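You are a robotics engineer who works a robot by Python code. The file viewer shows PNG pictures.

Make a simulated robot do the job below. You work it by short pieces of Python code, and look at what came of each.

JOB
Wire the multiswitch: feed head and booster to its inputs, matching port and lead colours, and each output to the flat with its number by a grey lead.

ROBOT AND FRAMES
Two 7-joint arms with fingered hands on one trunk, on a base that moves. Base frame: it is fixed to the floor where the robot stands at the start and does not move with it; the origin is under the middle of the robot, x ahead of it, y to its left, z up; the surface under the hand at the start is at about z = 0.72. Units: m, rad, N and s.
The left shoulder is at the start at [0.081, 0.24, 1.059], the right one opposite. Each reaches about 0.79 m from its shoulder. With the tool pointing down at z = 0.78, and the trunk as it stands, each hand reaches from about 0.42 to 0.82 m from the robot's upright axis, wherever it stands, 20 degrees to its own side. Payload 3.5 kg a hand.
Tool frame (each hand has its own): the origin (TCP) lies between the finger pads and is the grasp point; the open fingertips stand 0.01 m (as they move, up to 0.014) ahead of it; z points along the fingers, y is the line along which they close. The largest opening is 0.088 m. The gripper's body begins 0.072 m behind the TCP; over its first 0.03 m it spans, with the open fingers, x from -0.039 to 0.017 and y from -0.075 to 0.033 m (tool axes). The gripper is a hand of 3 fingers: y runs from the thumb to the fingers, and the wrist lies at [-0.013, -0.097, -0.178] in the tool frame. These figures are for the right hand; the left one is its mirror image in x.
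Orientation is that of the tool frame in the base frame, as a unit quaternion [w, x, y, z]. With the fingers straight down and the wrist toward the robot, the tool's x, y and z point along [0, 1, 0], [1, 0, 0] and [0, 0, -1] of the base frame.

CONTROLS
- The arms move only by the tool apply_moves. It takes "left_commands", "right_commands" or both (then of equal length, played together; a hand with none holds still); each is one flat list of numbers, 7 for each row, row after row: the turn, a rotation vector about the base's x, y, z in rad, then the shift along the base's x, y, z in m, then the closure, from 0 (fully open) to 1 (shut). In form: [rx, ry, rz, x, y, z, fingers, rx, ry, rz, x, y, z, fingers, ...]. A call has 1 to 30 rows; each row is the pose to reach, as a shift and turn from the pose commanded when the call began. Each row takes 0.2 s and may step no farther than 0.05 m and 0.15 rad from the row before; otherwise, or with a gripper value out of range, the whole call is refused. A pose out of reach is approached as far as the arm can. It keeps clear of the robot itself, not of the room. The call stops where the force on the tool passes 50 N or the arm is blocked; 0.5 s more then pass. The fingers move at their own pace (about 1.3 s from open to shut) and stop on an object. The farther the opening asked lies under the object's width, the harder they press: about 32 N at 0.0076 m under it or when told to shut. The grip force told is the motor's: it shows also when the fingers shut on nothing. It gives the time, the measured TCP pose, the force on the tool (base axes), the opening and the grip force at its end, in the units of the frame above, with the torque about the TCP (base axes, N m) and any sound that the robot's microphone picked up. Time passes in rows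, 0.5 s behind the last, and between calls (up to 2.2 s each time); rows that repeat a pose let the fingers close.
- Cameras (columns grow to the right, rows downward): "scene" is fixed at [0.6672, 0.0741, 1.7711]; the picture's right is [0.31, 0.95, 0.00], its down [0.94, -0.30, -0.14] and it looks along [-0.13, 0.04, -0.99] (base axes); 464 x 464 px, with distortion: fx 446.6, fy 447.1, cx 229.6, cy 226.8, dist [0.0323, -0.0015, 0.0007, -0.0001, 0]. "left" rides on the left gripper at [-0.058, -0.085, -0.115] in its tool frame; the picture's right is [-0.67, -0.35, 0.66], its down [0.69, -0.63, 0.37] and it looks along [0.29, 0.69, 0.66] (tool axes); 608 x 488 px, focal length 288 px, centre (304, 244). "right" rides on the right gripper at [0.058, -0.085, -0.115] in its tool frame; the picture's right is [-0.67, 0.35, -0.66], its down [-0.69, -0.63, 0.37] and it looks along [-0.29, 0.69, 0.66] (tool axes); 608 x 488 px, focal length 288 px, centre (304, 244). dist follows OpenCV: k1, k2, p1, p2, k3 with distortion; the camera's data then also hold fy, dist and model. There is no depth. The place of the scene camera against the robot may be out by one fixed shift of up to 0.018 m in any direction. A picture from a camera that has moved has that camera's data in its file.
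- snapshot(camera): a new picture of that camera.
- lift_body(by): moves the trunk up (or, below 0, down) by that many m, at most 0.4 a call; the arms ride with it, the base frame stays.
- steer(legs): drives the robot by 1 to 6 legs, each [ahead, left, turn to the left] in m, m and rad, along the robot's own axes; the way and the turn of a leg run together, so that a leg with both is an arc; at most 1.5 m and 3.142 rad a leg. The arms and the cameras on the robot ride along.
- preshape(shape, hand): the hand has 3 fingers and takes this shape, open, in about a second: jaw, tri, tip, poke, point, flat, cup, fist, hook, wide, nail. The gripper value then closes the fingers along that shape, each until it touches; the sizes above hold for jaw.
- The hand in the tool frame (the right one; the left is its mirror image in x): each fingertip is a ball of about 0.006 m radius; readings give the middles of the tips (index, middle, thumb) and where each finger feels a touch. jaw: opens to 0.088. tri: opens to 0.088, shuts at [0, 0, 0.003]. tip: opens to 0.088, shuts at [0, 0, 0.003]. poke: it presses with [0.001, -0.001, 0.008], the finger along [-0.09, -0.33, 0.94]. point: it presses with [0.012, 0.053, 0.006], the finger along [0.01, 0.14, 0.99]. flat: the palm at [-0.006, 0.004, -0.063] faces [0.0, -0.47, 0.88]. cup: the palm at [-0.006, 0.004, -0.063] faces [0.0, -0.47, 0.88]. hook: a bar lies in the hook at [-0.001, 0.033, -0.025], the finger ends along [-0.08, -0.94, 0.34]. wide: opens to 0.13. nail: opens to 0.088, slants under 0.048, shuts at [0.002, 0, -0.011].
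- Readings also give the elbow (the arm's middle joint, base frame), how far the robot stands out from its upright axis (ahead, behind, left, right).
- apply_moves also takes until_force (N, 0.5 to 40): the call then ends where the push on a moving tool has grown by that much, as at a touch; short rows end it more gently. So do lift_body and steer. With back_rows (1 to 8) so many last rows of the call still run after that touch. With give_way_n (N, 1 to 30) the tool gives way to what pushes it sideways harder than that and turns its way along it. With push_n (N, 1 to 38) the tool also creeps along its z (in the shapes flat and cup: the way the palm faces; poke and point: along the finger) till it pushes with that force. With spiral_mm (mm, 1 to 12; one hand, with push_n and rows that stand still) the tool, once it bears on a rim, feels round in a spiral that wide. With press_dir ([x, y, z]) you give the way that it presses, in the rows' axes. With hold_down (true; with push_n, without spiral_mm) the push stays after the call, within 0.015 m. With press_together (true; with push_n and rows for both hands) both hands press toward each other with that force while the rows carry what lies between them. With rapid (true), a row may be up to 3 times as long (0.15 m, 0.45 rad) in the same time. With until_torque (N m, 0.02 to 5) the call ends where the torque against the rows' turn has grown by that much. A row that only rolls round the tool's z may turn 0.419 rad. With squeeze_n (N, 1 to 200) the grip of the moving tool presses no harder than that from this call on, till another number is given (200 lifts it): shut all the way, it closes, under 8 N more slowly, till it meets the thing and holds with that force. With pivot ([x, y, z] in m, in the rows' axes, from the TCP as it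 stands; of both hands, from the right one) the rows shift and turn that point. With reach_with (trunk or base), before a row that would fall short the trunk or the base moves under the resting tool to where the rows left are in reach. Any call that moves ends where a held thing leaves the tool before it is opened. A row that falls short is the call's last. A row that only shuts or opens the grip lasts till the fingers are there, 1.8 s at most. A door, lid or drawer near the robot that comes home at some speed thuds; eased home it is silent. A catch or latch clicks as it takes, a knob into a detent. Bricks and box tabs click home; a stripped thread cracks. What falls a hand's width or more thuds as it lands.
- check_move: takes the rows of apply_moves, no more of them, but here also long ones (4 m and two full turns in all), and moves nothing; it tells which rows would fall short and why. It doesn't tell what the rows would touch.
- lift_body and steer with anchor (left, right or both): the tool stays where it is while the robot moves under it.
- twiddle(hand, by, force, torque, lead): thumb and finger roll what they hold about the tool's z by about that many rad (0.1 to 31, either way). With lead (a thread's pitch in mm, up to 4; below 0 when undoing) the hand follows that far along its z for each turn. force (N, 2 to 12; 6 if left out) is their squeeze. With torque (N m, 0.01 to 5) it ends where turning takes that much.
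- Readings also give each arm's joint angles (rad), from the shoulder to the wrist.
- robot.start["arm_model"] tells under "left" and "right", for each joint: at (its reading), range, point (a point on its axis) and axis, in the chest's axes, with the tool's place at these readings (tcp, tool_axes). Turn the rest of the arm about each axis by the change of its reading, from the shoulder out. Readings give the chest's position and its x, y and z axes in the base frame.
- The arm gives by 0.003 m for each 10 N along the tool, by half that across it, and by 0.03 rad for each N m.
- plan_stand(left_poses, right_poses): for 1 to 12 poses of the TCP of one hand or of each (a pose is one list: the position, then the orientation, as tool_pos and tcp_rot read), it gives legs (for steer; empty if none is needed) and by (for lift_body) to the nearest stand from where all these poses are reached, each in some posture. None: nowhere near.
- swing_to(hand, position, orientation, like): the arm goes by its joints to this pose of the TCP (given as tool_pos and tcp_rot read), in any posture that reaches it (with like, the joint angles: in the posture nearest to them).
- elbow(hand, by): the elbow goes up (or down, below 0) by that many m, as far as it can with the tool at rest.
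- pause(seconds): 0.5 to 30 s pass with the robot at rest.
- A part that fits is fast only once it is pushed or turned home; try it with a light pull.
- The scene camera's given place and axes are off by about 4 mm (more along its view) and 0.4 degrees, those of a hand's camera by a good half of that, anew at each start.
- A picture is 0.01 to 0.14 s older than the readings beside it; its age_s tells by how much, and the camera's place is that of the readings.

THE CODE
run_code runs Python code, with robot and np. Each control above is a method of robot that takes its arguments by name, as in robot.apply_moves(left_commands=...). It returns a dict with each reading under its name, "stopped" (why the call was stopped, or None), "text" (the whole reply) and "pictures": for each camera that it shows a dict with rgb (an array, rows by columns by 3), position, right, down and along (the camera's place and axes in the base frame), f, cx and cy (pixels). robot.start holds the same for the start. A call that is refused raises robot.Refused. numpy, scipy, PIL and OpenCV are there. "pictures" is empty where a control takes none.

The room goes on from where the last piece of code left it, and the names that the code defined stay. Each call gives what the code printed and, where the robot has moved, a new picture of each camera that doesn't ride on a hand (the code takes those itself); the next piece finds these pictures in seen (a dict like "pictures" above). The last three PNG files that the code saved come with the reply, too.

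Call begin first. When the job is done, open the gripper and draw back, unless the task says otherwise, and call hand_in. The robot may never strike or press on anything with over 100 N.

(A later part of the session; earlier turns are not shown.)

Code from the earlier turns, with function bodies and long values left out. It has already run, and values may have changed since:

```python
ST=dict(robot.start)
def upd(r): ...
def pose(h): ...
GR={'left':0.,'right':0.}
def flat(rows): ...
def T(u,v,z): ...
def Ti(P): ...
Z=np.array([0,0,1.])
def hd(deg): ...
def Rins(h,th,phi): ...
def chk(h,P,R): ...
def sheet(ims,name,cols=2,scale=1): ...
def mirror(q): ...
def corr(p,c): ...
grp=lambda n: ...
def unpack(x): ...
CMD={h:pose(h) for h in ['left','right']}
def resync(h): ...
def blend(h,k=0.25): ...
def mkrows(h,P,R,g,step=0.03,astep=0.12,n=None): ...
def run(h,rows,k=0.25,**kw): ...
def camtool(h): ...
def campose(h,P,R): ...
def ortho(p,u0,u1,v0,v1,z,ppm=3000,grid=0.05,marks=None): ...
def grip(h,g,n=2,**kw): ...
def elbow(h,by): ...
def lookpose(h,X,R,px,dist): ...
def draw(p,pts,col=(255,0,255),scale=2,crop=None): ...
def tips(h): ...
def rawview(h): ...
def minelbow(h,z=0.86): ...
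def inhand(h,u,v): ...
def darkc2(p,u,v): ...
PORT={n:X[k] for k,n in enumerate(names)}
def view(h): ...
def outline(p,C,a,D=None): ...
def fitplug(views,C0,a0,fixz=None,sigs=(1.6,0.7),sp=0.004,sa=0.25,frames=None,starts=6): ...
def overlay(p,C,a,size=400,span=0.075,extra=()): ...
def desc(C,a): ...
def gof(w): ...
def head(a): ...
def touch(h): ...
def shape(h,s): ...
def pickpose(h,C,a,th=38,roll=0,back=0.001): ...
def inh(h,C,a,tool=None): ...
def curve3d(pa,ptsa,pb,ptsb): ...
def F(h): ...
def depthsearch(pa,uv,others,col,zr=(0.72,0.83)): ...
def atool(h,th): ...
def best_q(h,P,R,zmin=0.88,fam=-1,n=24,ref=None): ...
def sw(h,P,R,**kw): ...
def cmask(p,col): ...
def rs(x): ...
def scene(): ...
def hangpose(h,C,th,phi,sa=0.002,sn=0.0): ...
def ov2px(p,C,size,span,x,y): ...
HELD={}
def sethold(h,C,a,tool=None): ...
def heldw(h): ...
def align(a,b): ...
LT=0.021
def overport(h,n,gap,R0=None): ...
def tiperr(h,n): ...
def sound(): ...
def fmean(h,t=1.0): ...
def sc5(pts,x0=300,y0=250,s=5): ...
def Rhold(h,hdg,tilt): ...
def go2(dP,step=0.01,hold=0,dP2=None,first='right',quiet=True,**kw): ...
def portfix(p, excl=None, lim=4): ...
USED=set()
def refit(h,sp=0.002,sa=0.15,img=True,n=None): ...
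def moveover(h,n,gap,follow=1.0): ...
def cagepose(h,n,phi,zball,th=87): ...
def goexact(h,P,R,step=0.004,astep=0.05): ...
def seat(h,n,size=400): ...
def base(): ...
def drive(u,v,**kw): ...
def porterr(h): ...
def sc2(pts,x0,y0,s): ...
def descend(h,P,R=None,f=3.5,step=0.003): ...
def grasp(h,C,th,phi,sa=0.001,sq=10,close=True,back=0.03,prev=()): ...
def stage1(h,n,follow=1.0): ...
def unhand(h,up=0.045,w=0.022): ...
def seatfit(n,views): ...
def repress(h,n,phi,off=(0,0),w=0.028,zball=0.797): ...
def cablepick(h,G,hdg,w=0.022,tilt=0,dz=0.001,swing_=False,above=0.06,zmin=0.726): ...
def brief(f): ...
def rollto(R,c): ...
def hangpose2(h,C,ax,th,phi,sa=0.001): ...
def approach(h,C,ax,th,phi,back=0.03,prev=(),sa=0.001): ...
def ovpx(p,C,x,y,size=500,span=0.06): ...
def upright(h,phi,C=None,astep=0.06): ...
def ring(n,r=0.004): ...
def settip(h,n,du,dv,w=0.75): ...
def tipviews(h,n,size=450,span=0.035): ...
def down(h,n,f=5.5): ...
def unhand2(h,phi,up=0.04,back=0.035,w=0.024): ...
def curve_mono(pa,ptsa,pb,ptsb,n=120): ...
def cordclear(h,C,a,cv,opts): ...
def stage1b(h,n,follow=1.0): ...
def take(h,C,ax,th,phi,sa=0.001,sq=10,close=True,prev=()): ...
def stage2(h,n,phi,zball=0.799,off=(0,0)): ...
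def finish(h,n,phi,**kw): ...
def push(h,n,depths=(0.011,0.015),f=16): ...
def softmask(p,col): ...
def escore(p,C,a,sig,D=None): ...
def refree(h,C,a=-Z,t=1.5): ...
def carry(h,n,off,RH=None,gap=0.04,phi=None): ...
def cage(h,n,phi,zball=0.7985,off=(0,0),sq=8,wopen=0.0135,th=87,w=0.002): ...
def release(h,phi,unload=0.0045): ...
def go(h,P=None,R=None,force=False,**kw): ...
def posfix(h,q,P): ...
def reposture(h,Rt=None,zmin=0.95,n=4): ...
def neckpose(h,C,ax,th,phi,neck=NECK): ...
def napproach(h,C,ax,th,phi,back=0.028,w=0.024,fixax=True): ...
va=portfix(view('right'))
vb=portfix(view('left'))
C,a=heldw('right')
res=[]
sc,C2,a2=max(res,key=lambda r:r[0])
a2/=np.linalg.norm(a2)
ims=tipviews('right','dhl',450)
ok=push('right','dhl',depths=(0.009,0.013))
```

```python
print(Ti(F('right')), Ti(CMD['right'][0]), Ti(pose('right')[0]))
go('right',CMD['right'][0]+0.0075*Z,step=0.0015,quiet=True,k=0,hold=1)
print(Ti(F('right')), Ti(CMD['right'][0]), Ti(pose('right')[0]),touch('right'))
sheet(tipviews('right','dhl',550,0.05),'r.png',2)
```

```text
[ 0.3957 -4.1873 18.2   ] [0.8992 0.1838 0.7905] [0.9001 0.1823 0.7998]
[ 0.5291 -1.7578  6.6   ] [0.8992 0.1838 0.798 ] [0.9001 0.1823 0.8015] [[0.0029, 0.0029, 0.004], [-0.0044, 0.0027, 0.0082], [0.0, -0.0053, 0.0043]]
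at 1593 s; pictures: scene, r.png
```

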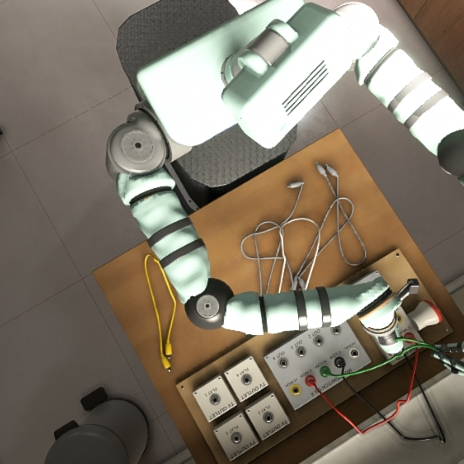

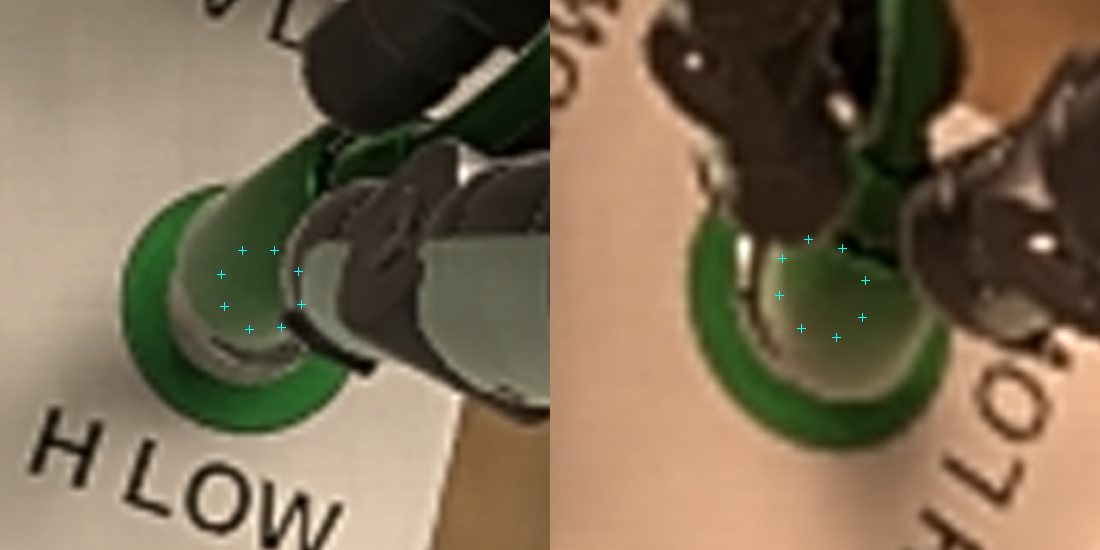

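```python
go('right',CMD['right'][0]+0.012*Z,step=0.002,quiet=True,k=0,hold=1)
print(Ti(F('right')),touch('right'),ST['right_fingertips'])
go2(T(0.0,0.021,0.008),step=0.008,first='right',dP2=T(0,0,0.004),hold=2)
print(F('right'),F('left'),touch('right'))
va=portfix(view('right')); vb=portfix(view('left')); C,a=heldw('right')
res=[]
for d,da in [((0,0,0),(0,0,0)),((-0.002,0.002,0.002),(-0.1,0.1,0)),((-0.002,0.002,0.003),(-0.1,0.2,0))]:
    C2,a2,sc=fitplug([va,vb],C+T(*d),a+T(*da),starts=4,sp=0.003,sa=0.2)
    print(d,np.round(Ti(C2-C)*1000,1),np.round(Ti(a2),2),np.round(Ti(C2+LT*a2-C-LT*a)*1000,1),round(sc,2)); res.append((sc,C2,a2))
sc,C2,a2=max(res,key=lambda r:r[0])
sheet([overlay(v,C2,a2,600,0.05) for v in (va,vb)]+[va,vb],'r.png',2)
```

```text
[-0.2273  0.3582  0.4   ] [[0.0031, 0.0029, 0.0036], [-0.0026, 0.0029, 0.0071], [0.0001, -0.0016, 0.0036]] [[0.0073, 0.0046, 0.0037], [-0.0076, 0.0064, 0.0027], [0.0008, -0.0075, 0.003]]
[-0.4 -0.5  0. ] [0.7 0.2 0.5] [[0.0027, 0.0033, 0.0034], [-0.0026, 0.0035, 0.0074], [-0.0007, -0.0026, 0.004]]
(0, 0, 0) [-2.2  0.9  0.6] [-0.07  0.17 -0.98] [-3.6  4.3  1. ] 5.07
(-0.002, 0.002, 0.002) [-2.7  0.8  3.2] [-0.1   0.2  -0.97] [-4.8  4.9  3.7] 5.29
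(-0.002, 0.002, 0.003) [-2.8  0.9  3.5] [-0.1   0.21 -0.97] [-4.9  5.1  4. ] 5.34
at 1596 s; pictures: scene, r.png
```

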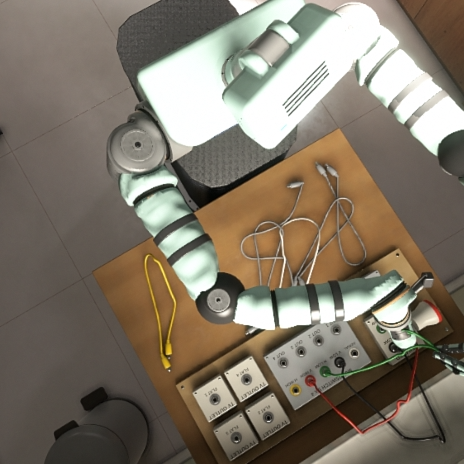

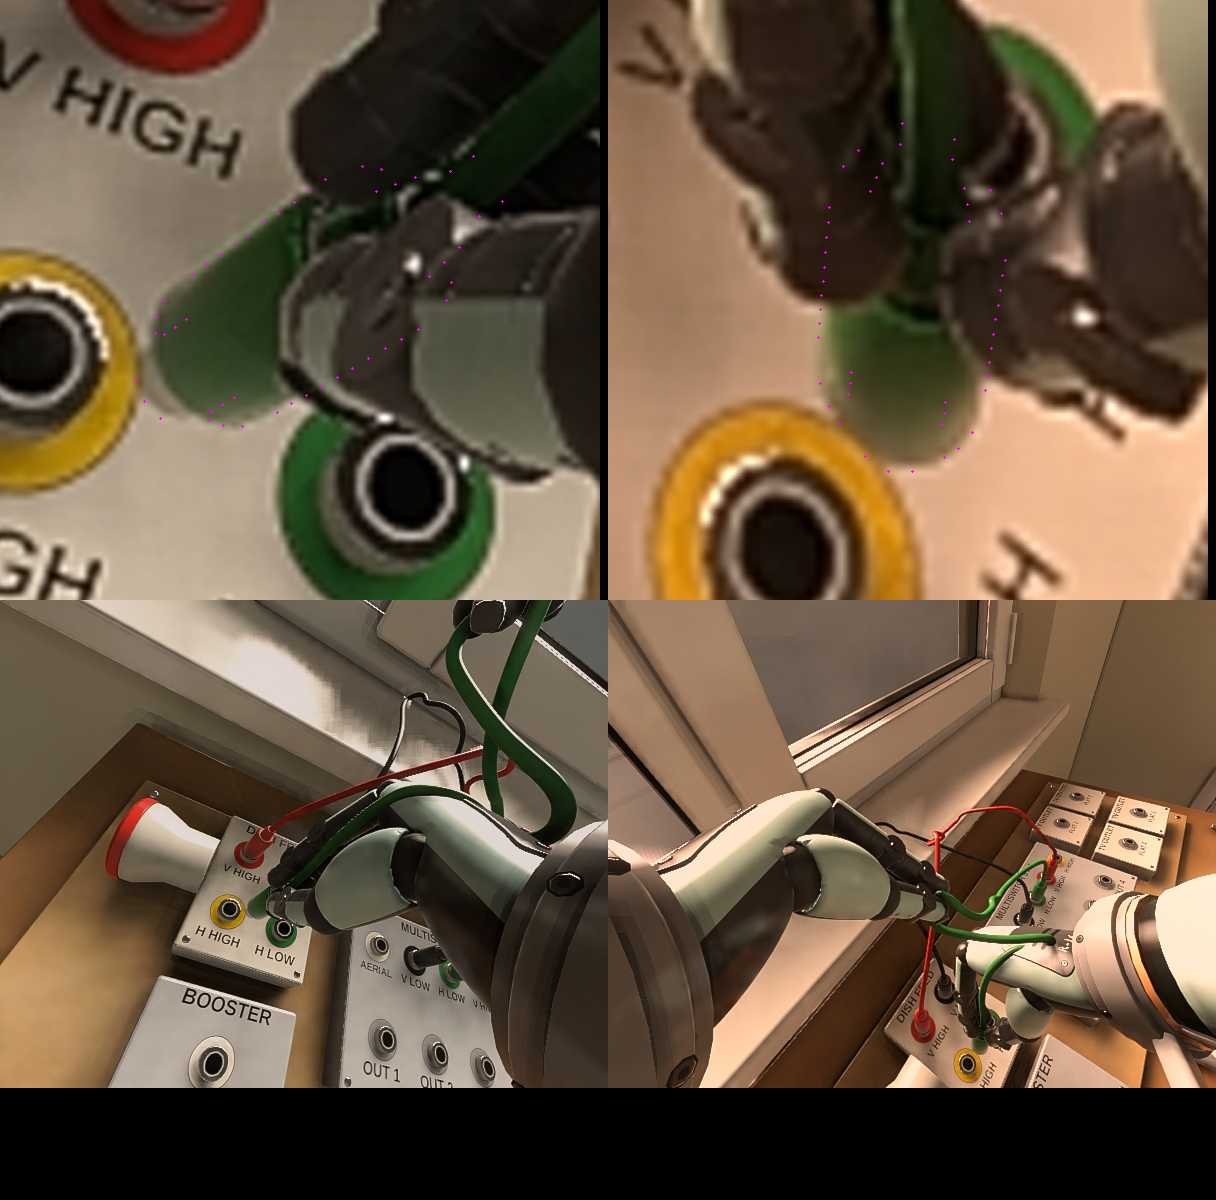

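```python
sethold('right',C2,a2)
C,a=heldw('right'); R=align(a,-Z)@CMD['right'][1]; c=HELD['right'][0]
go('right',C-R@c+(CMD['right'][0]-pose('right')[0])+0.002*Z,R,astep=0.05,quiet=True,hold=2)
print(F('right'),F('left'),touch('right'),Ti(R[:,2]),Ti(R[:,0]))
va=portfix(view('right')); vb=portfix(view('left')); C,a=heldw('right')
res=[]
for d,da in [((0,0,0),(0,0,0)),((-0.001,0.001,0.001),(-0.1,0.1,0)),((0.001,-0.001,0.0),(0.1,-0.1,0))]:
    C2,a2,sc=fitplug([va,vb],C+T(*d),a+T(*da),starts=4,sp=0.002,sa=0.15)
    print(d,np.round(Ti(C2-C)*1000,1),np.round(Ti(a2),2),np.round(Ti(C2+LT*a2-C-LT*a)*1000,1),round(sc,2)); res.append((sc,C2,a2))
sc,C2,a2=max(res,key=lambda r:r[0])
sheet([overlay(v,C2,a2,600,0.05) for v in (va,vb)]+[va,vb],'r.png',2)
```

```text
[0.5 0.2 0.1] [-0.7 -0.1 -0.5] [[0.0025, 0.0029, 0.0031], [-0.0031, 0.004, 0.007], [0.0001, -0.0016, 0.0047]] [ 0.0874  0.0787 -0.9931] [0.2109 0.9728 0.0957]
(0, 0, 0) [ 1.6  1.6 -1. ] [-0.01 -0.01 -1.  ] [ 1.2  1.5 -1. ] 4.71
(-0.001, 0.001, 0.001) [-0.6  2.6  0.3] [-0.07 -0.   -1.  ] [-2.2  2.6  0.3] 4.59
(0.001, -0.001, 0.0) [ 2.1  1.4 -0. ] [ 0.14 -0.14 -0.98] [ 5.  -1.4  0.4] 4.97
at 1598 s; pictures: scene, r.png
```

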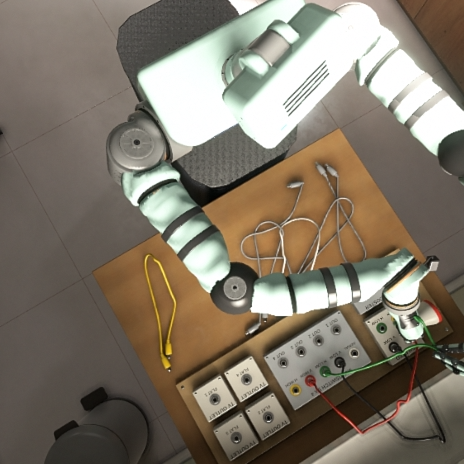

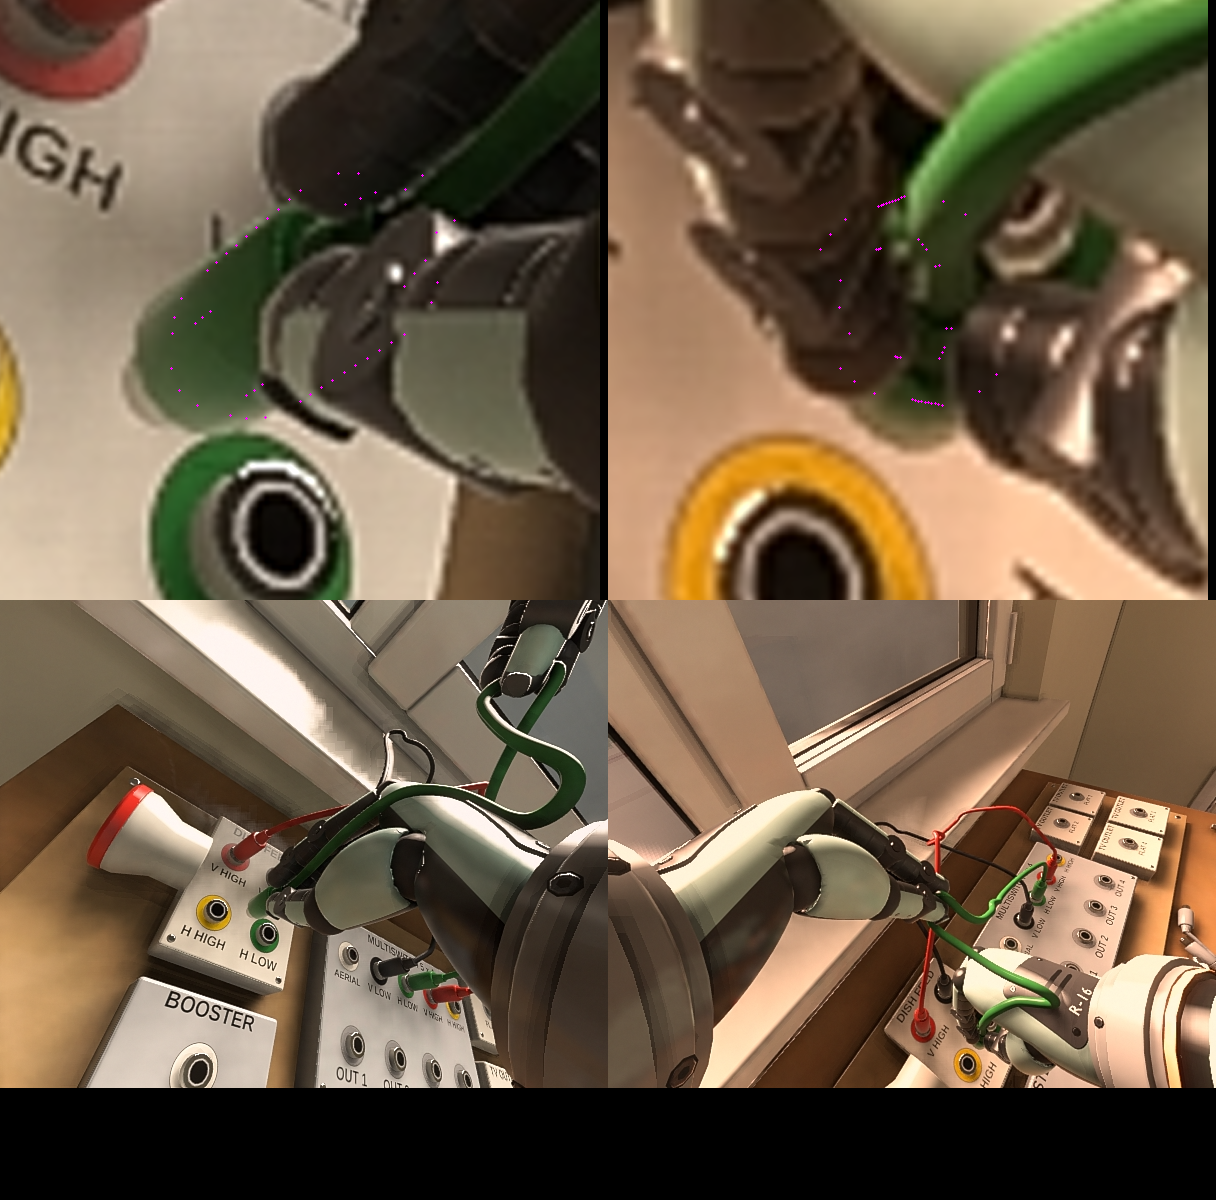

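```python
sheet([overlay(v,r[1],r[2],600,0.045) for r in res[:2] for v in (va,vb)],'r.png',2)
```

```text
at 1598 s; pictures: r.png
```

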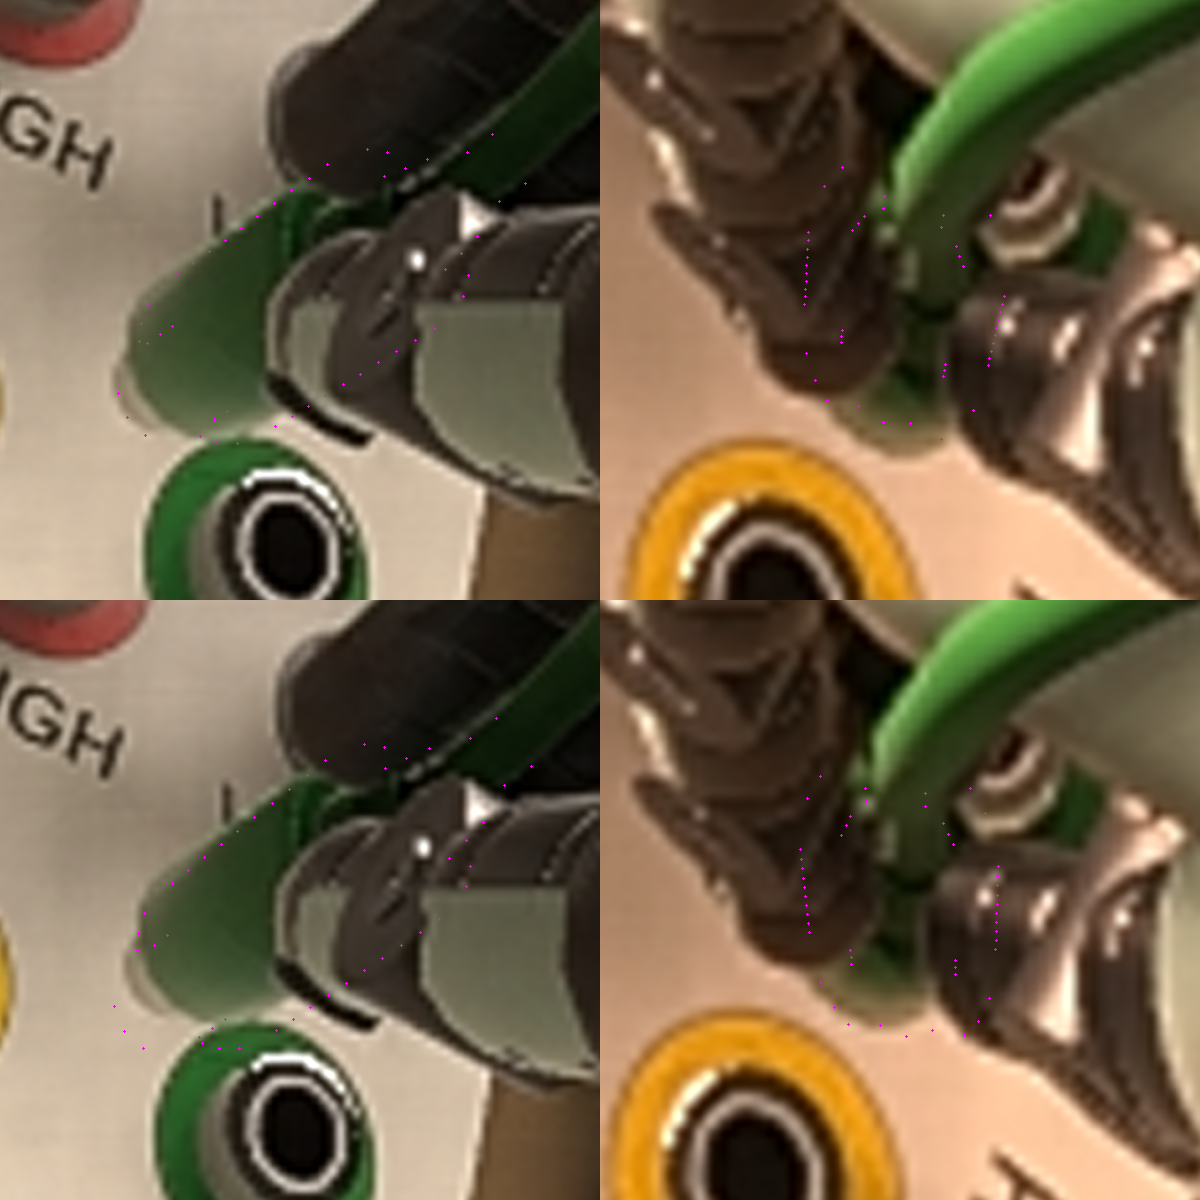

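```python
sethold('right',res[0][1],res[0][2])
moveover('right','dhl',0.007,follow=0.0)
C,a=heldw('right'); d=PORT['dhl']+0.002*Z-(C+LT*a); go2(d,hold=2,first='right',dP2=np.zeros(3)); print(tiperr('right','dhl'),F('right'))
C,a=heldw('right')
sheet([overlay(portfix(view(k)),C,a,600,0.05,ring('dhl')) for k in ('right','left')],'r.png',2)
```

```text
tip (array([-0.9, -0.5,  5.8]), 0.4)
(array([2.1, 0.6, 4.1]), 0.4) [ 0.1  0.1 -0.2]
at 1601 s; pictures: scene, r.png
```

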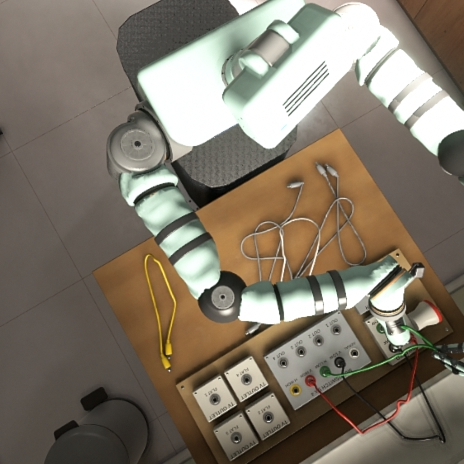

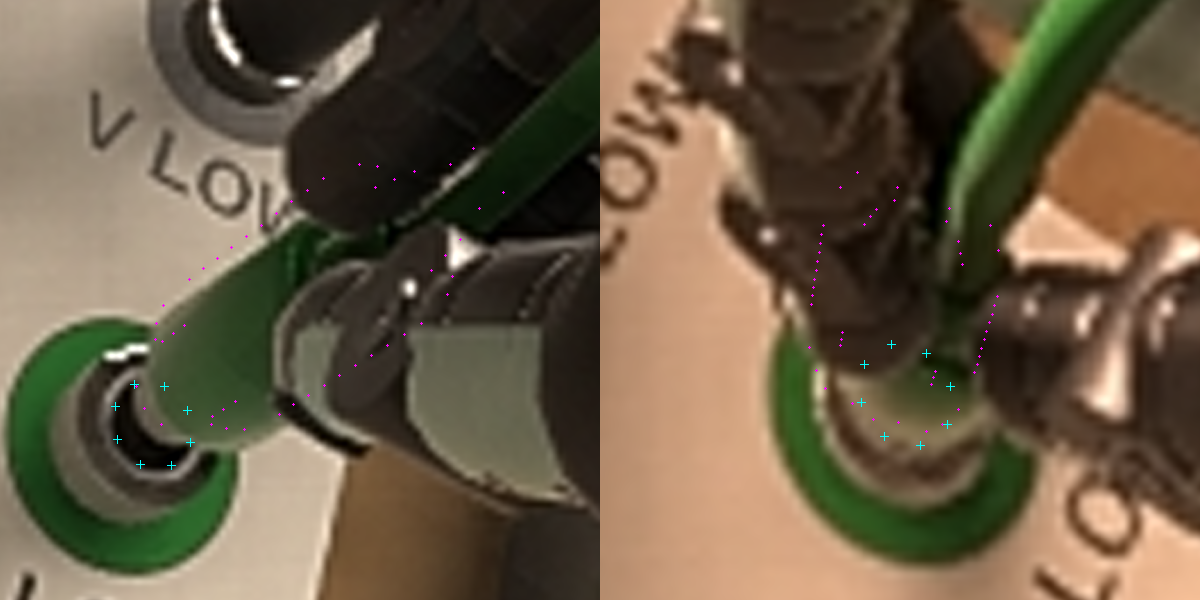

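```python
va=portfix(view('right')); vb=portfix(view('left')); C,a=heldw('right')
C2,a2,sc=fitplug([va,vb],C+T(-0.0015,0.0003,-0.0005),a,starts=4,sp=0.001,sa=0.04)
e=Ti(C2+LT*a2-PORT['dhl']); print(np.round(e*1000,1),np.round(Ti(a2),2),sc,va.get('nfix'),vb.get('nfix'))
sheet([overlay(v,C2,a2,600,0.04,ring('dhl')) for v in (va,vb)],'r.png',2)
```

```text
[ 0.3 -0.2  3.8] [-0. -0. -1.] 4.84288243808082 5 4
at 1601 s; pictures: r.png
```

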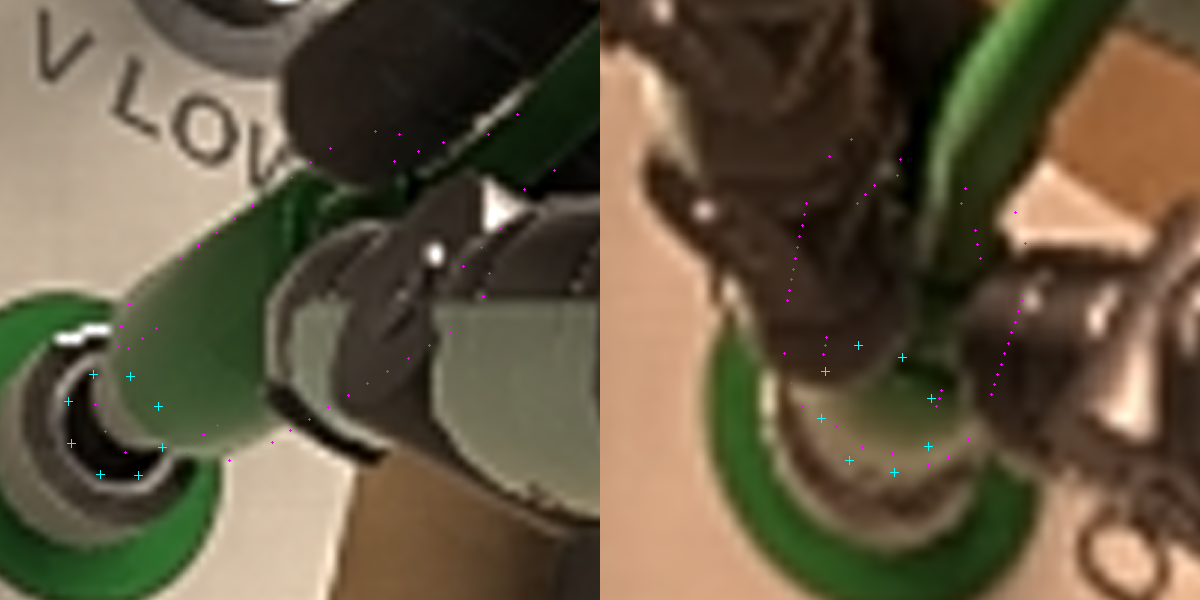

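```python
sethold('right',C2,a2)
go2(T(-0.0004,0.0003,0),first='right',dP2=np.zeros(3))
r=go2(-0.009*Z,step=0.001,until_force=3.5,first='right',dP2=np.zeros(3)); print(tiperr('right','dhl'),sound(),Ti(pose('right')[0]),np.round(Ti(fmean('right',0.6)),1))
C,a=heldw('right')
sheet([overlay(portfix(view(k)),C,a,600,0.04,ring('dhl')) for k in ('right','left')],'r.png',2)
```

```text
right T [0.8979 0.1869 0.8016] F [ 0.4 -0.1 -0.8] w 0.0002 gf 0.9 q [ 1.92  0.46 -1.28  1.31  1.36 -1.71  2.07] el [ 0.66 -0.08  0.98] stop stopped in row 8 (right hand): the force on the tool changed by as much as was asked; the commanded pose now lies on the row's line, as far along as the tool got
(array([-1.6,  1.3, -2.9]), 0.3) [] [0.8979 0.1869 0.8016] [ 0.6 -0.  -0.7]
at 1604 s; pictures: scene, r.png
```

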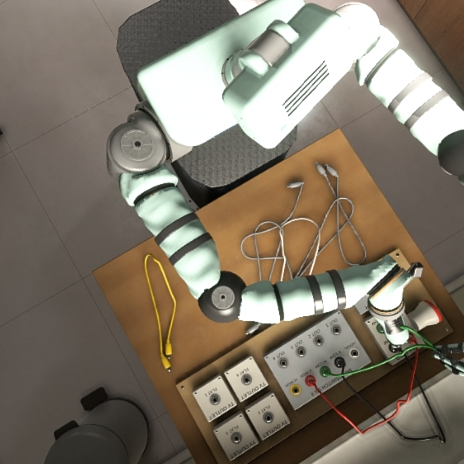

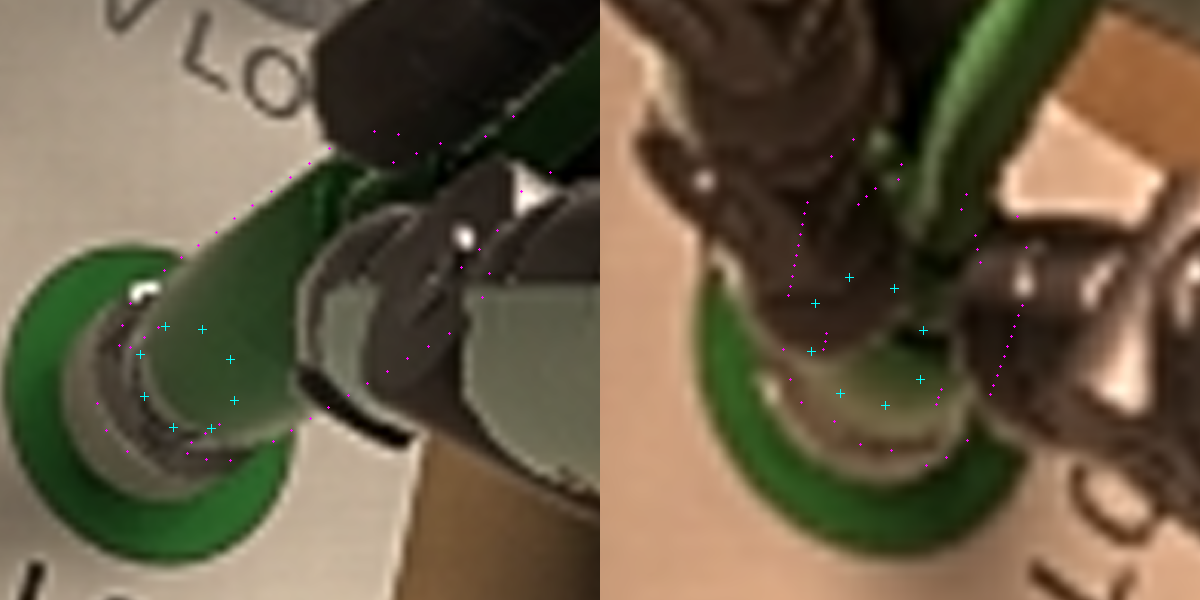

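```python
ok=push('right','dhl',depths=(0.009,0.013)); print(ok,tiperr('right','dhl'))
sheet(tipviews('right','dhl',550,0.05),'r.png',2)
```

```text
push 2.7 z 0.7989 [ 0.9 -1.3 10.7] [] None 0.0002 [[0.0029, 0.0026, 0.0034], [-0.0045, 0.0037, 0.0078], [0.0004, -0.0029, 0.0038]]
push 5.1 z 0.7965 [ 1.2 -2.5 15.8] [] None 0.0004 [[0.0023, 0.0017, 0.0048], [-0.0049, 0.0021, 0.0072], [-0.001, -0.0053, 0.0038]]
False (array([-1.1, -1.5, -8. ]), 0.5)
at 1607 s; pictures: scene, r.png
```

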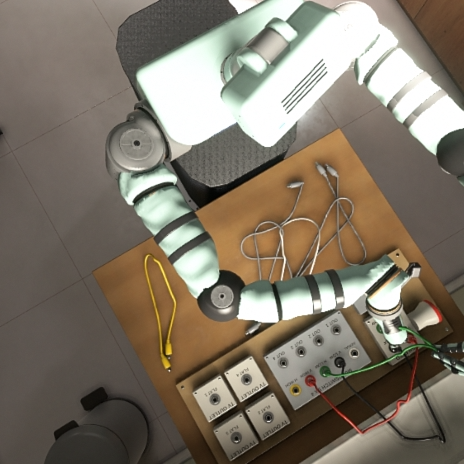

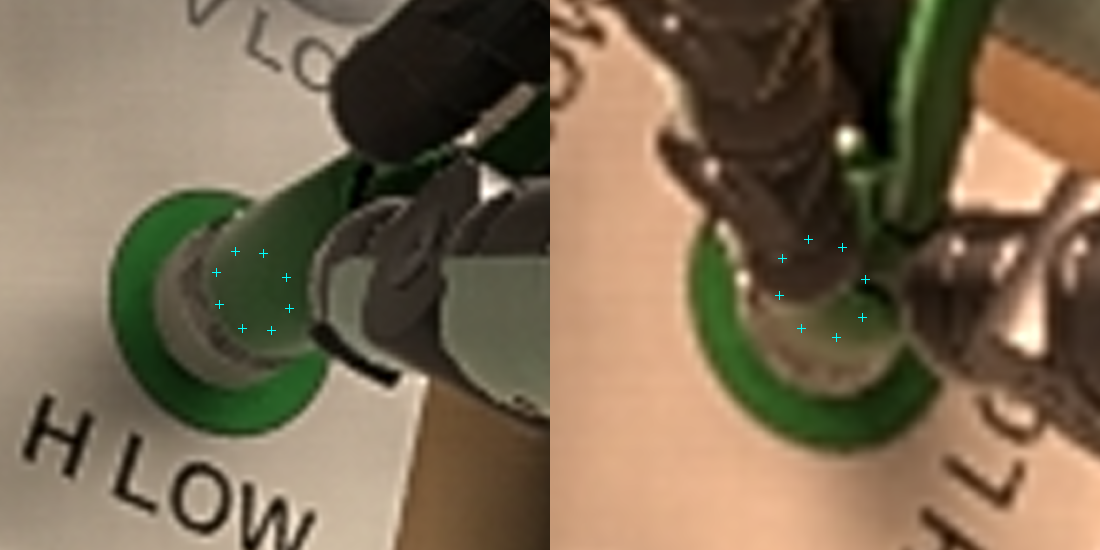

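```python
r=go2(T(0.0005,0.0025,0),step=0.001,first='right',dP2=np.zeros(3),hold=1); print(sound(),Ti(F('right')),Ti(pose('right')[0]))
if not sound():
    ok=push('right','dhl',depths=(0.003,),f=8); print(ok,tiperr('right','dhl'))
sheet(tipviews('right','dhl',550,0.05),'r.png',2)
```

```text
[] [ 0.0824 -3.2975 15.2   ] [0.8967 0.1864 0.7973]
push 2.2 z 0.7951 [ 1.1 -2.4 20.8] [] None 0.0005 [[0.0024, 0.002, 0.0043], [-0.0053, 0.0003, 0.0063], [-0.0008, -0.0056, 0.0034]]
False (array([-1. ,  0.9, -9.4]), 0.5)
at 1610 s; pictures: scene, r.png
```

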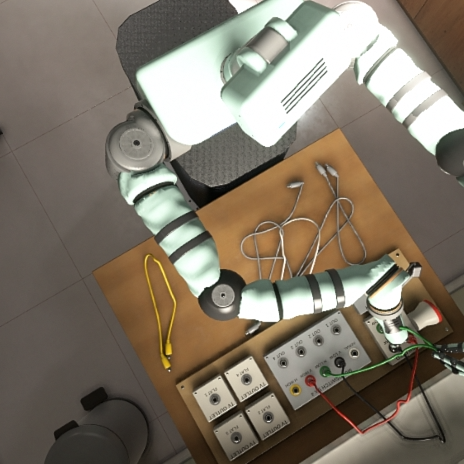

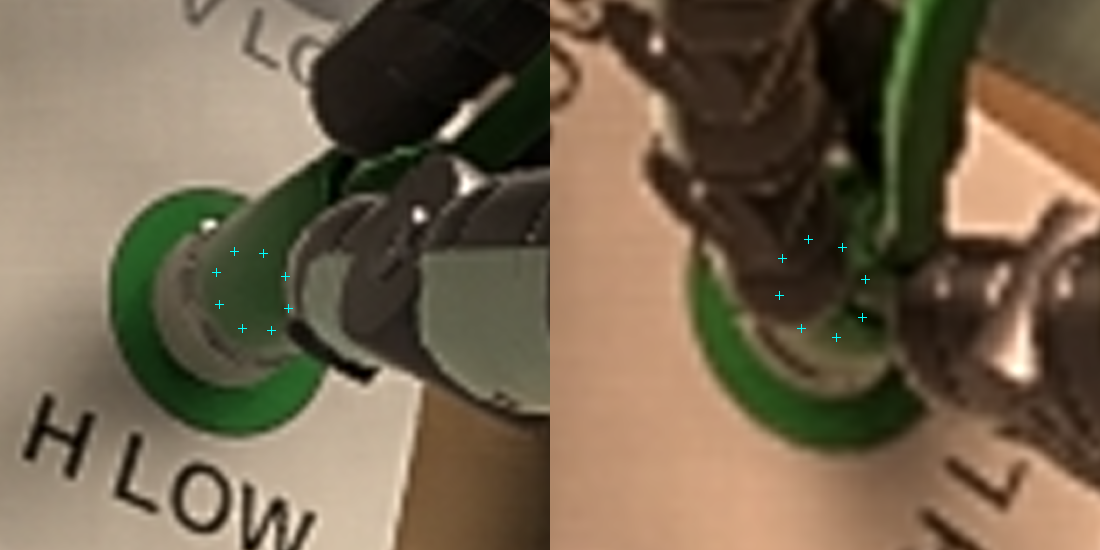

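```python
go('right',CMD['right'][0]+0.011*Z,step=0.0015,quiet=True,k=0,hold=2)
print(Ti(F('right')), Ti(CMD['right'][0]), Ti(pose('right')[0]),touch('right'),sound())
va=portfix(view('right')); vb=portfix(view('left'))
for z,aa in [(0.012,-Z),(0.015,-Z),(0.017,T(0,0.1,-1))]:
    C2,a2,sc=fitplug([va,vb],PORT['dhl']+z*Z,aa,starts=4,sp=0.002,sa=0.1)
    print(np.round(Ti(C2-PORT['dhl'])*1000,1),np.round(Ti(a2),2),sc)
sheet([overlay(v,PORT['dhl']+0.012*Z,-Z,600,0.05) for v in (va,vb)],'r.png',2)
```

```text
right T [0.8972 0.1872 0.797 ] F [ 1.  -2.5  1.7] w 0.0001 gf 0.3 q [ 1.92  0.46 -1.28  1.3   1.35 -1.7   2.07] el [ 0.66 -0.08  0.97] stop None
  !! off target
[ 0.4303 -2.658   1.7   ] [0.8972 0.1872 0.797 ] [0.8972 0.1872 0.797 ] [[0.0049, 0.0023, 0.0035], [-0.004, 0.0029, 0.0097], [-0.0008, -0.0013, 0.0045]] []
[ 1.6 -0.3 12.3] [ 0.03 -0.06 -1.  ] 4.858713128441079
[ 0.2  0.4 15.5] [ 0.01 -0.09 -1.  ] 5.08251819114085
[ 0.   0.7 16.7] [ 0.   -0.07 -1.  ] 4.823880499352964
at 1612 s; pictures: scene, r.png
```

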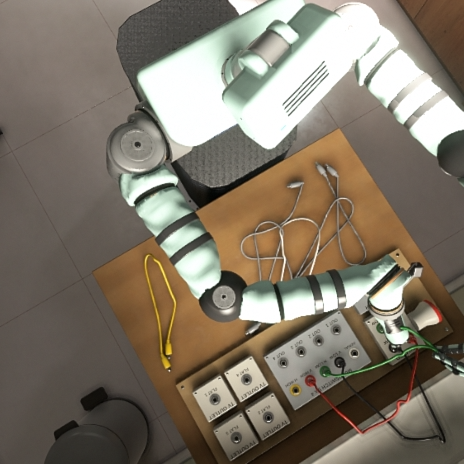

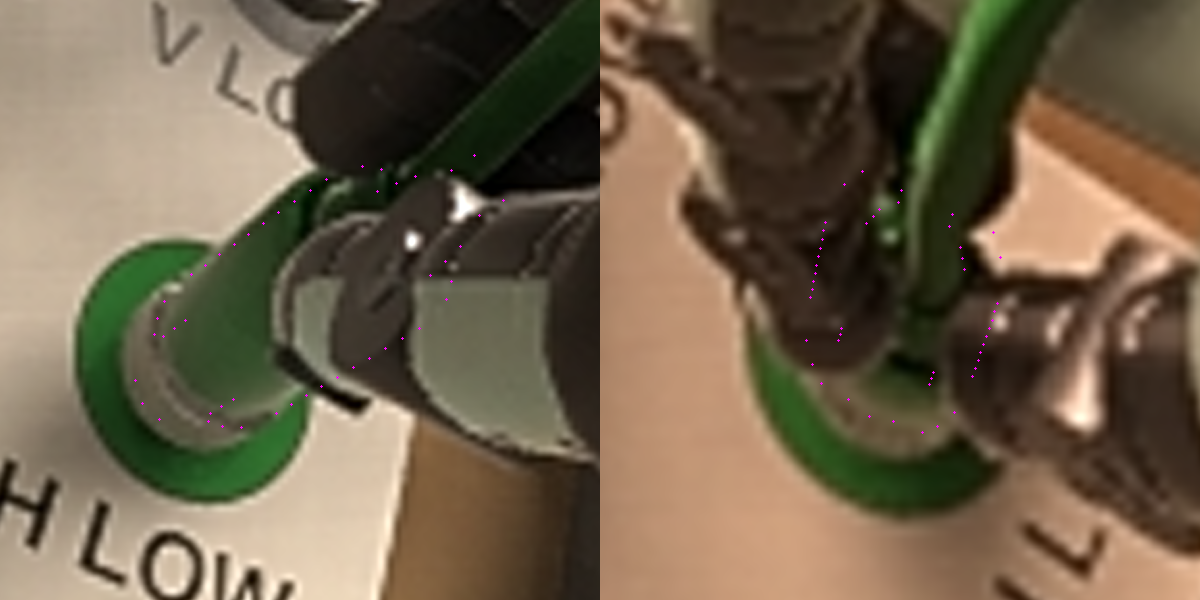

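```python
def fzero(h,its=3,k=0.0008,tol=0.6,maxd=0.002):
    for it in range(its):
        f=np.array(fmean(h,0.6)); f[2]=0
        print(' lat',np.round(Ti(f),1),sound())
        if np.linalg.norm(f)<tol: break
        d=f*k; n=np.linalg.norm(d)
        if n>maxd: d*=maxd/n
        r=upd(robot.apply_moves(**{h+'_commands':flat([[0,0,0,*d,GR[h]]])})); CMD[h]=(CMD[h][0]+d,CMD[h][1])
fzero('right')
print(Ti(CMD['right'][0]),Ti(pose('right')[0]),touch('right'))
va=portfix(view('right')); vb=portfix(view('left'))
C2,a2,sc=fitplug([va,vb],PORT['dhl']+0.015*Z,-Z,starts=4,sp=0.002,sa=0.1)
print(np.round(Ti(C2-PORT['dhl'])*1000,1),np.round(Ti(a2),2),sc)
sheet([overlay(v,C2,a2,600,0.05) for v in (va,vb)],'r.png',2)
```

```text
lat [ 0.9 -2.1  0. ] []
 lat [-0.  -0.5  0. ] []
[0.8979 0.1855 0.797 ] [0.8989 0.1871 0.7971] [[0.004, 0.0026, 0.0041], [-0.0042, 0.0029, 0.0088], [0.0007, -0.0027, 0.0041]]
[ 0.6 -0.4 14.6] [ 0.01 -0.06 -1.  ] 5.049371401451246
at 1614 s; pictures: scene, r.png
```

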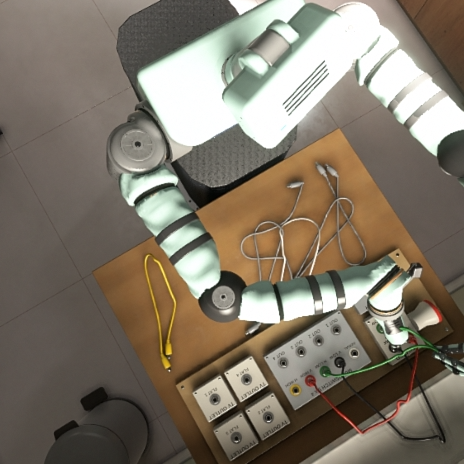

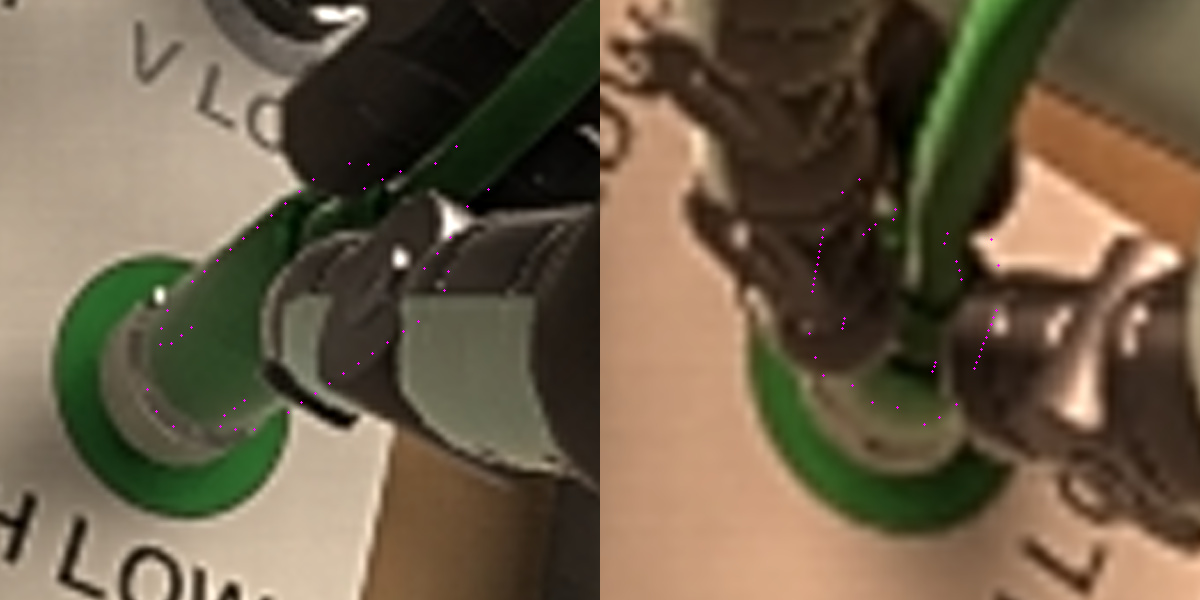

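```python
def push2(h,n,first=0.005,step=0.002,fmax=22,k=0.0007,maxlat=0.004):
    snd=[]; lat=np.zeros(3); d=-first*Z
    for it in range(9):
        m=max(2,int(np.ceil(np.linalg.norm(d)/0.001)))
        r=upd(robot.apply_moves(**{h+'_commands':flat([[0,0,0,*(d*min(1,(i+1)/m)),GR[h]] for i in range(m+3)])}))
        CMD[h]=(CMD[h][0]+d,CMD[h][1]); snd+=sound()
        key=[k_ for k_ in r if k_.startswith(h) and 'mean' in k_]
        f=np.array(r[key[0]] if key else F(h),float)
        print('z %.4f'%pose(h)[0][2],np.round(Ti(f),1),snd,r['stopped'],touch(h))
        if any('snap' in s_ for s_ in snd): return True
        if f[2]>fmax or r['stopped']: return False
        c=np.r_[f[:2],0]*k; nn=np.linalg.norm(c)
        if nn>0.0015: c*=0.0015/nn
        if np.linalg.norm(lat+c)>maxlat: c*=0
        lat+=c; d=c-step*Z
    return False
ok=push2('right','dhl'); print(ok)
sheet(tipviews('right','dhl',550,0.05),'r.png',2)
```

```text
z 0.7950 [ 0.1 -1.3  9.1] [] None [[0.0042, 0.0024, 0.0034], [-0.0051, 0.0033, 0.008], [0.0002, -0.0027, 0.0044]]
z 0.7946 [ 0.5 -1.4  9. ] ['heard: snap'] None [[0.0043, 0.0017, 0.0039], [-0.0044, 0.0027, 0.0081], [0.0001, -0.0029, 0.0046]]
True
at 1617 s; pictures: scene, r.png
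```

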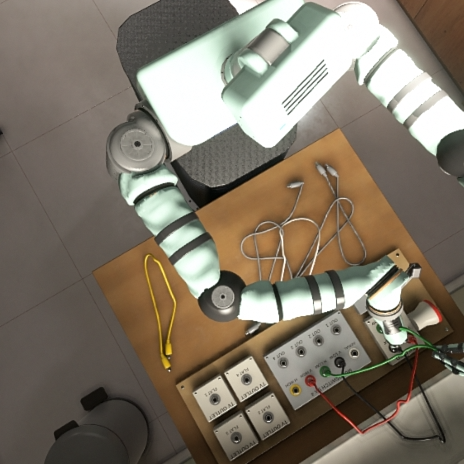

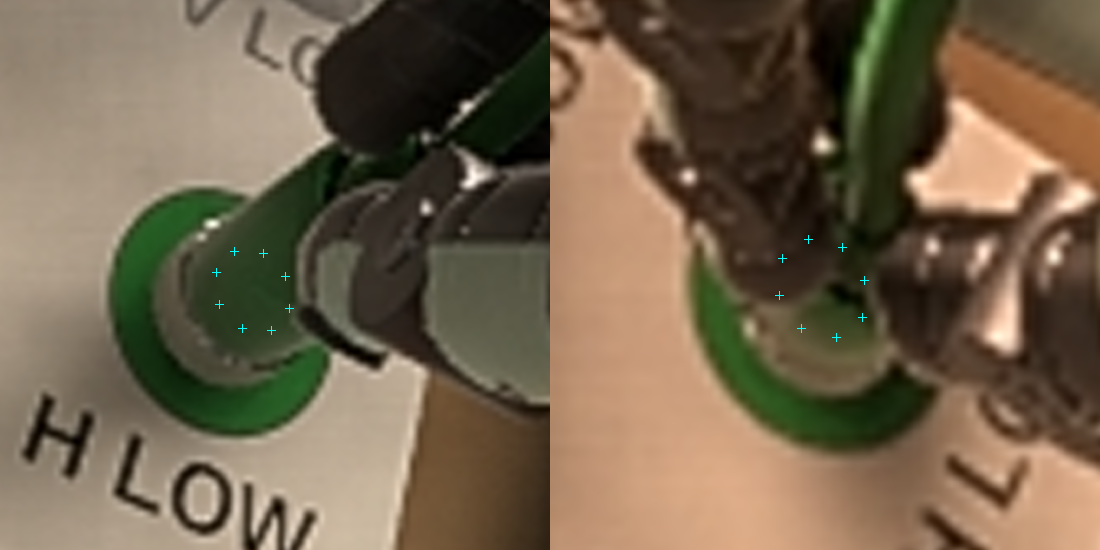

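```python
USED.add('dhl')
go('right',CMD['right'][0]+0.0045*Z,step=0.0015,quiet=True,k=0)
grip('right',gof(0.024),n=3)
r=go('right',CMD['right'][0]+0.008*Z-0.012*hd(78),step=0.005,quiet=True,until_force=3)
r=go('right',CMD['right'][0]+0.012*Z-0.02*hd(78),step=0.005,quiet=True,until_force=3)
print(F('right'),F('left'),touch('right'),sound())
sheet([view('right'),view('left')],'r.png',2)
```

```text
[-0.2  0.6 -0.2] [ 0.4 -1.1 -0.4] None []
at 1622 s; pictures: scene, r.png
```

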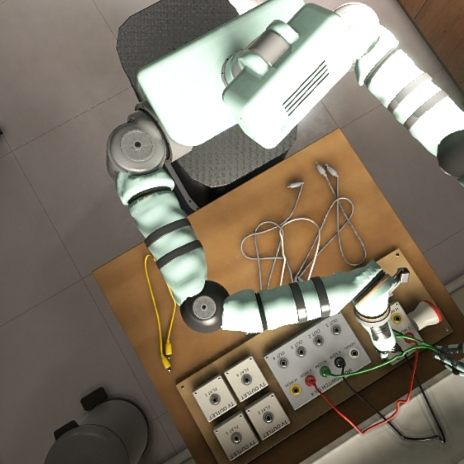

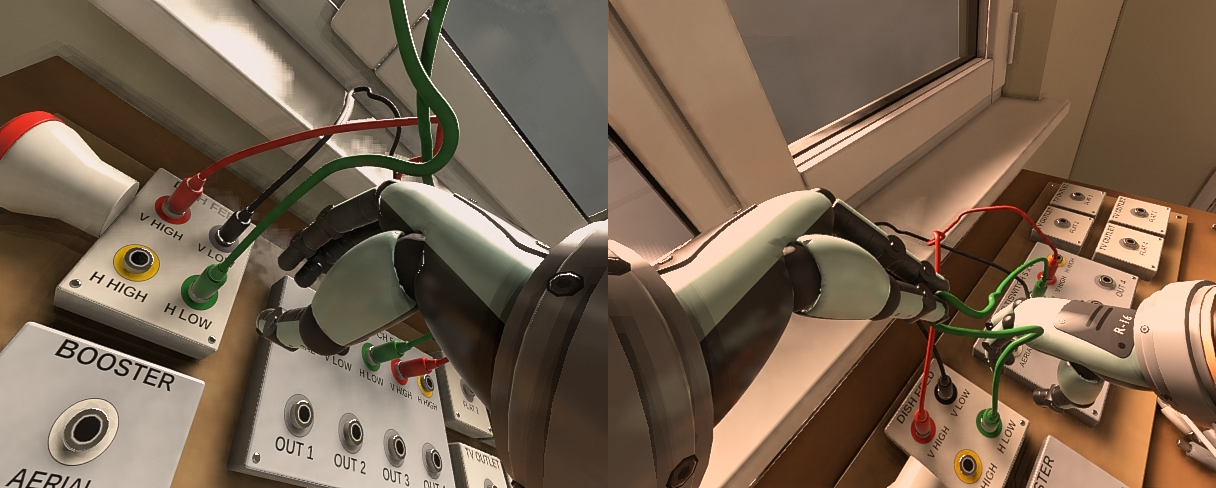

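```python
r=go('right',CMD['right'][0]+T(-0.04,-0.015,0.01),step=0.008,quiet=True,until_force=3)
r=go('right',CMD['right'][0]+T(-0.06,-0.03,0.05),step=0.015,quiet=True)
print(F('right'),F('left'),touch('right'),sound())
P=T(1.02,0.16,0.885); print(np.linalg.norm(P-T(.918,.028,.795)),chk('left',P,None))
r=go('left',P,step=0.008,until_force=3); print(F('left'),touch('left'))
sheet([view('right'),view('left')],'r.png',2)
```

```text
[-0.3 -0.3 -0.8] [-0.5  0.8 -1.1] None []
0.18954682798717576 left hand would fall short: row 2, 3, 4, 5, 6, 7, 8 (row 2: the arm is stretched; short by 0.004 m and 0.0 rad; no clear posture reaches the last pose from here; it does with the base 0.1 m ahead and 0.0 to the left; with reach_with the robot looks for a place from which the rows are in reach)
REFUSED left hand would fall short: row 2, 3, 4, 5, 6, 7, 8 (row 2: the arm is stretched; short by 0.004 m and 0.0 rad; no clear posture reaches the last pose from here; it does with the base 0.1 m ahead and 0.0 to the left; with reach_with the robot looks for a place from which the rows are in reach)
Traceback (most recent call last):
  File "code299", line 5, in <module>
    r=go('left',P,step=0.008,until_force=3); print(F('left'),touch('left'))
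  File "code251", line 6, in go
    if 'every row' not in c: print('REFUSED',c); raise RuntimeError('short')
                                                 ^^^^^^^^^^^^^^^^^^^^^^^^^^^
RuntimeError: short
at 1626 s; pictures: scene
```

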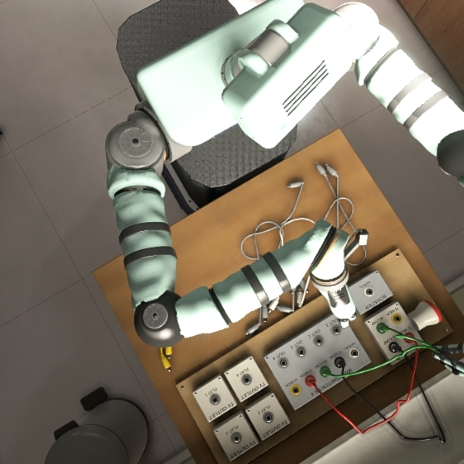

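```python
for th,ph in [(52,-90),(52,-70),(45,-80),(40,-70),(45,-60),(52,-100)]:
    for P in (T(1.02,0.16,0.885),T(1.0,0.16,0.89)):
        print(th,ph,Ti(P),chk('left',P,Rins('left',th,ph))[:110])
```

```text
52 -90 [1.02  0.16  0.885] every row is in reach
52 -90 [1.   0.16 0.89] every row is in reach
52 -70 [1.02  0.16  0.885] every row is in reach
52 -70 [1.   0.16 0.89] every row is in reach
45 -80 [1.02  0.16  0.885] every row is in reach
45 -80 [1.   0.16 0.89] every row is in reach
40 -70 [1.02  0.16  0.885] every row is in reach
40 -70 [1.   0.16 0.89] every row is in reach
45 -60 [1.02  0.16  0.885] every row is in reach
45 -60 [1.   0.16 0.89] every row is in reach
52 -100 [1.02  0.16  0.885] left hand would fall short: row 8 (row 8: the arm is stretched; short by 0.011 m and 0.035 rad; the last pose 
52 -100 [1.   0.16 0.89] every row is in reach
at 1626 s; pictures: scene
```

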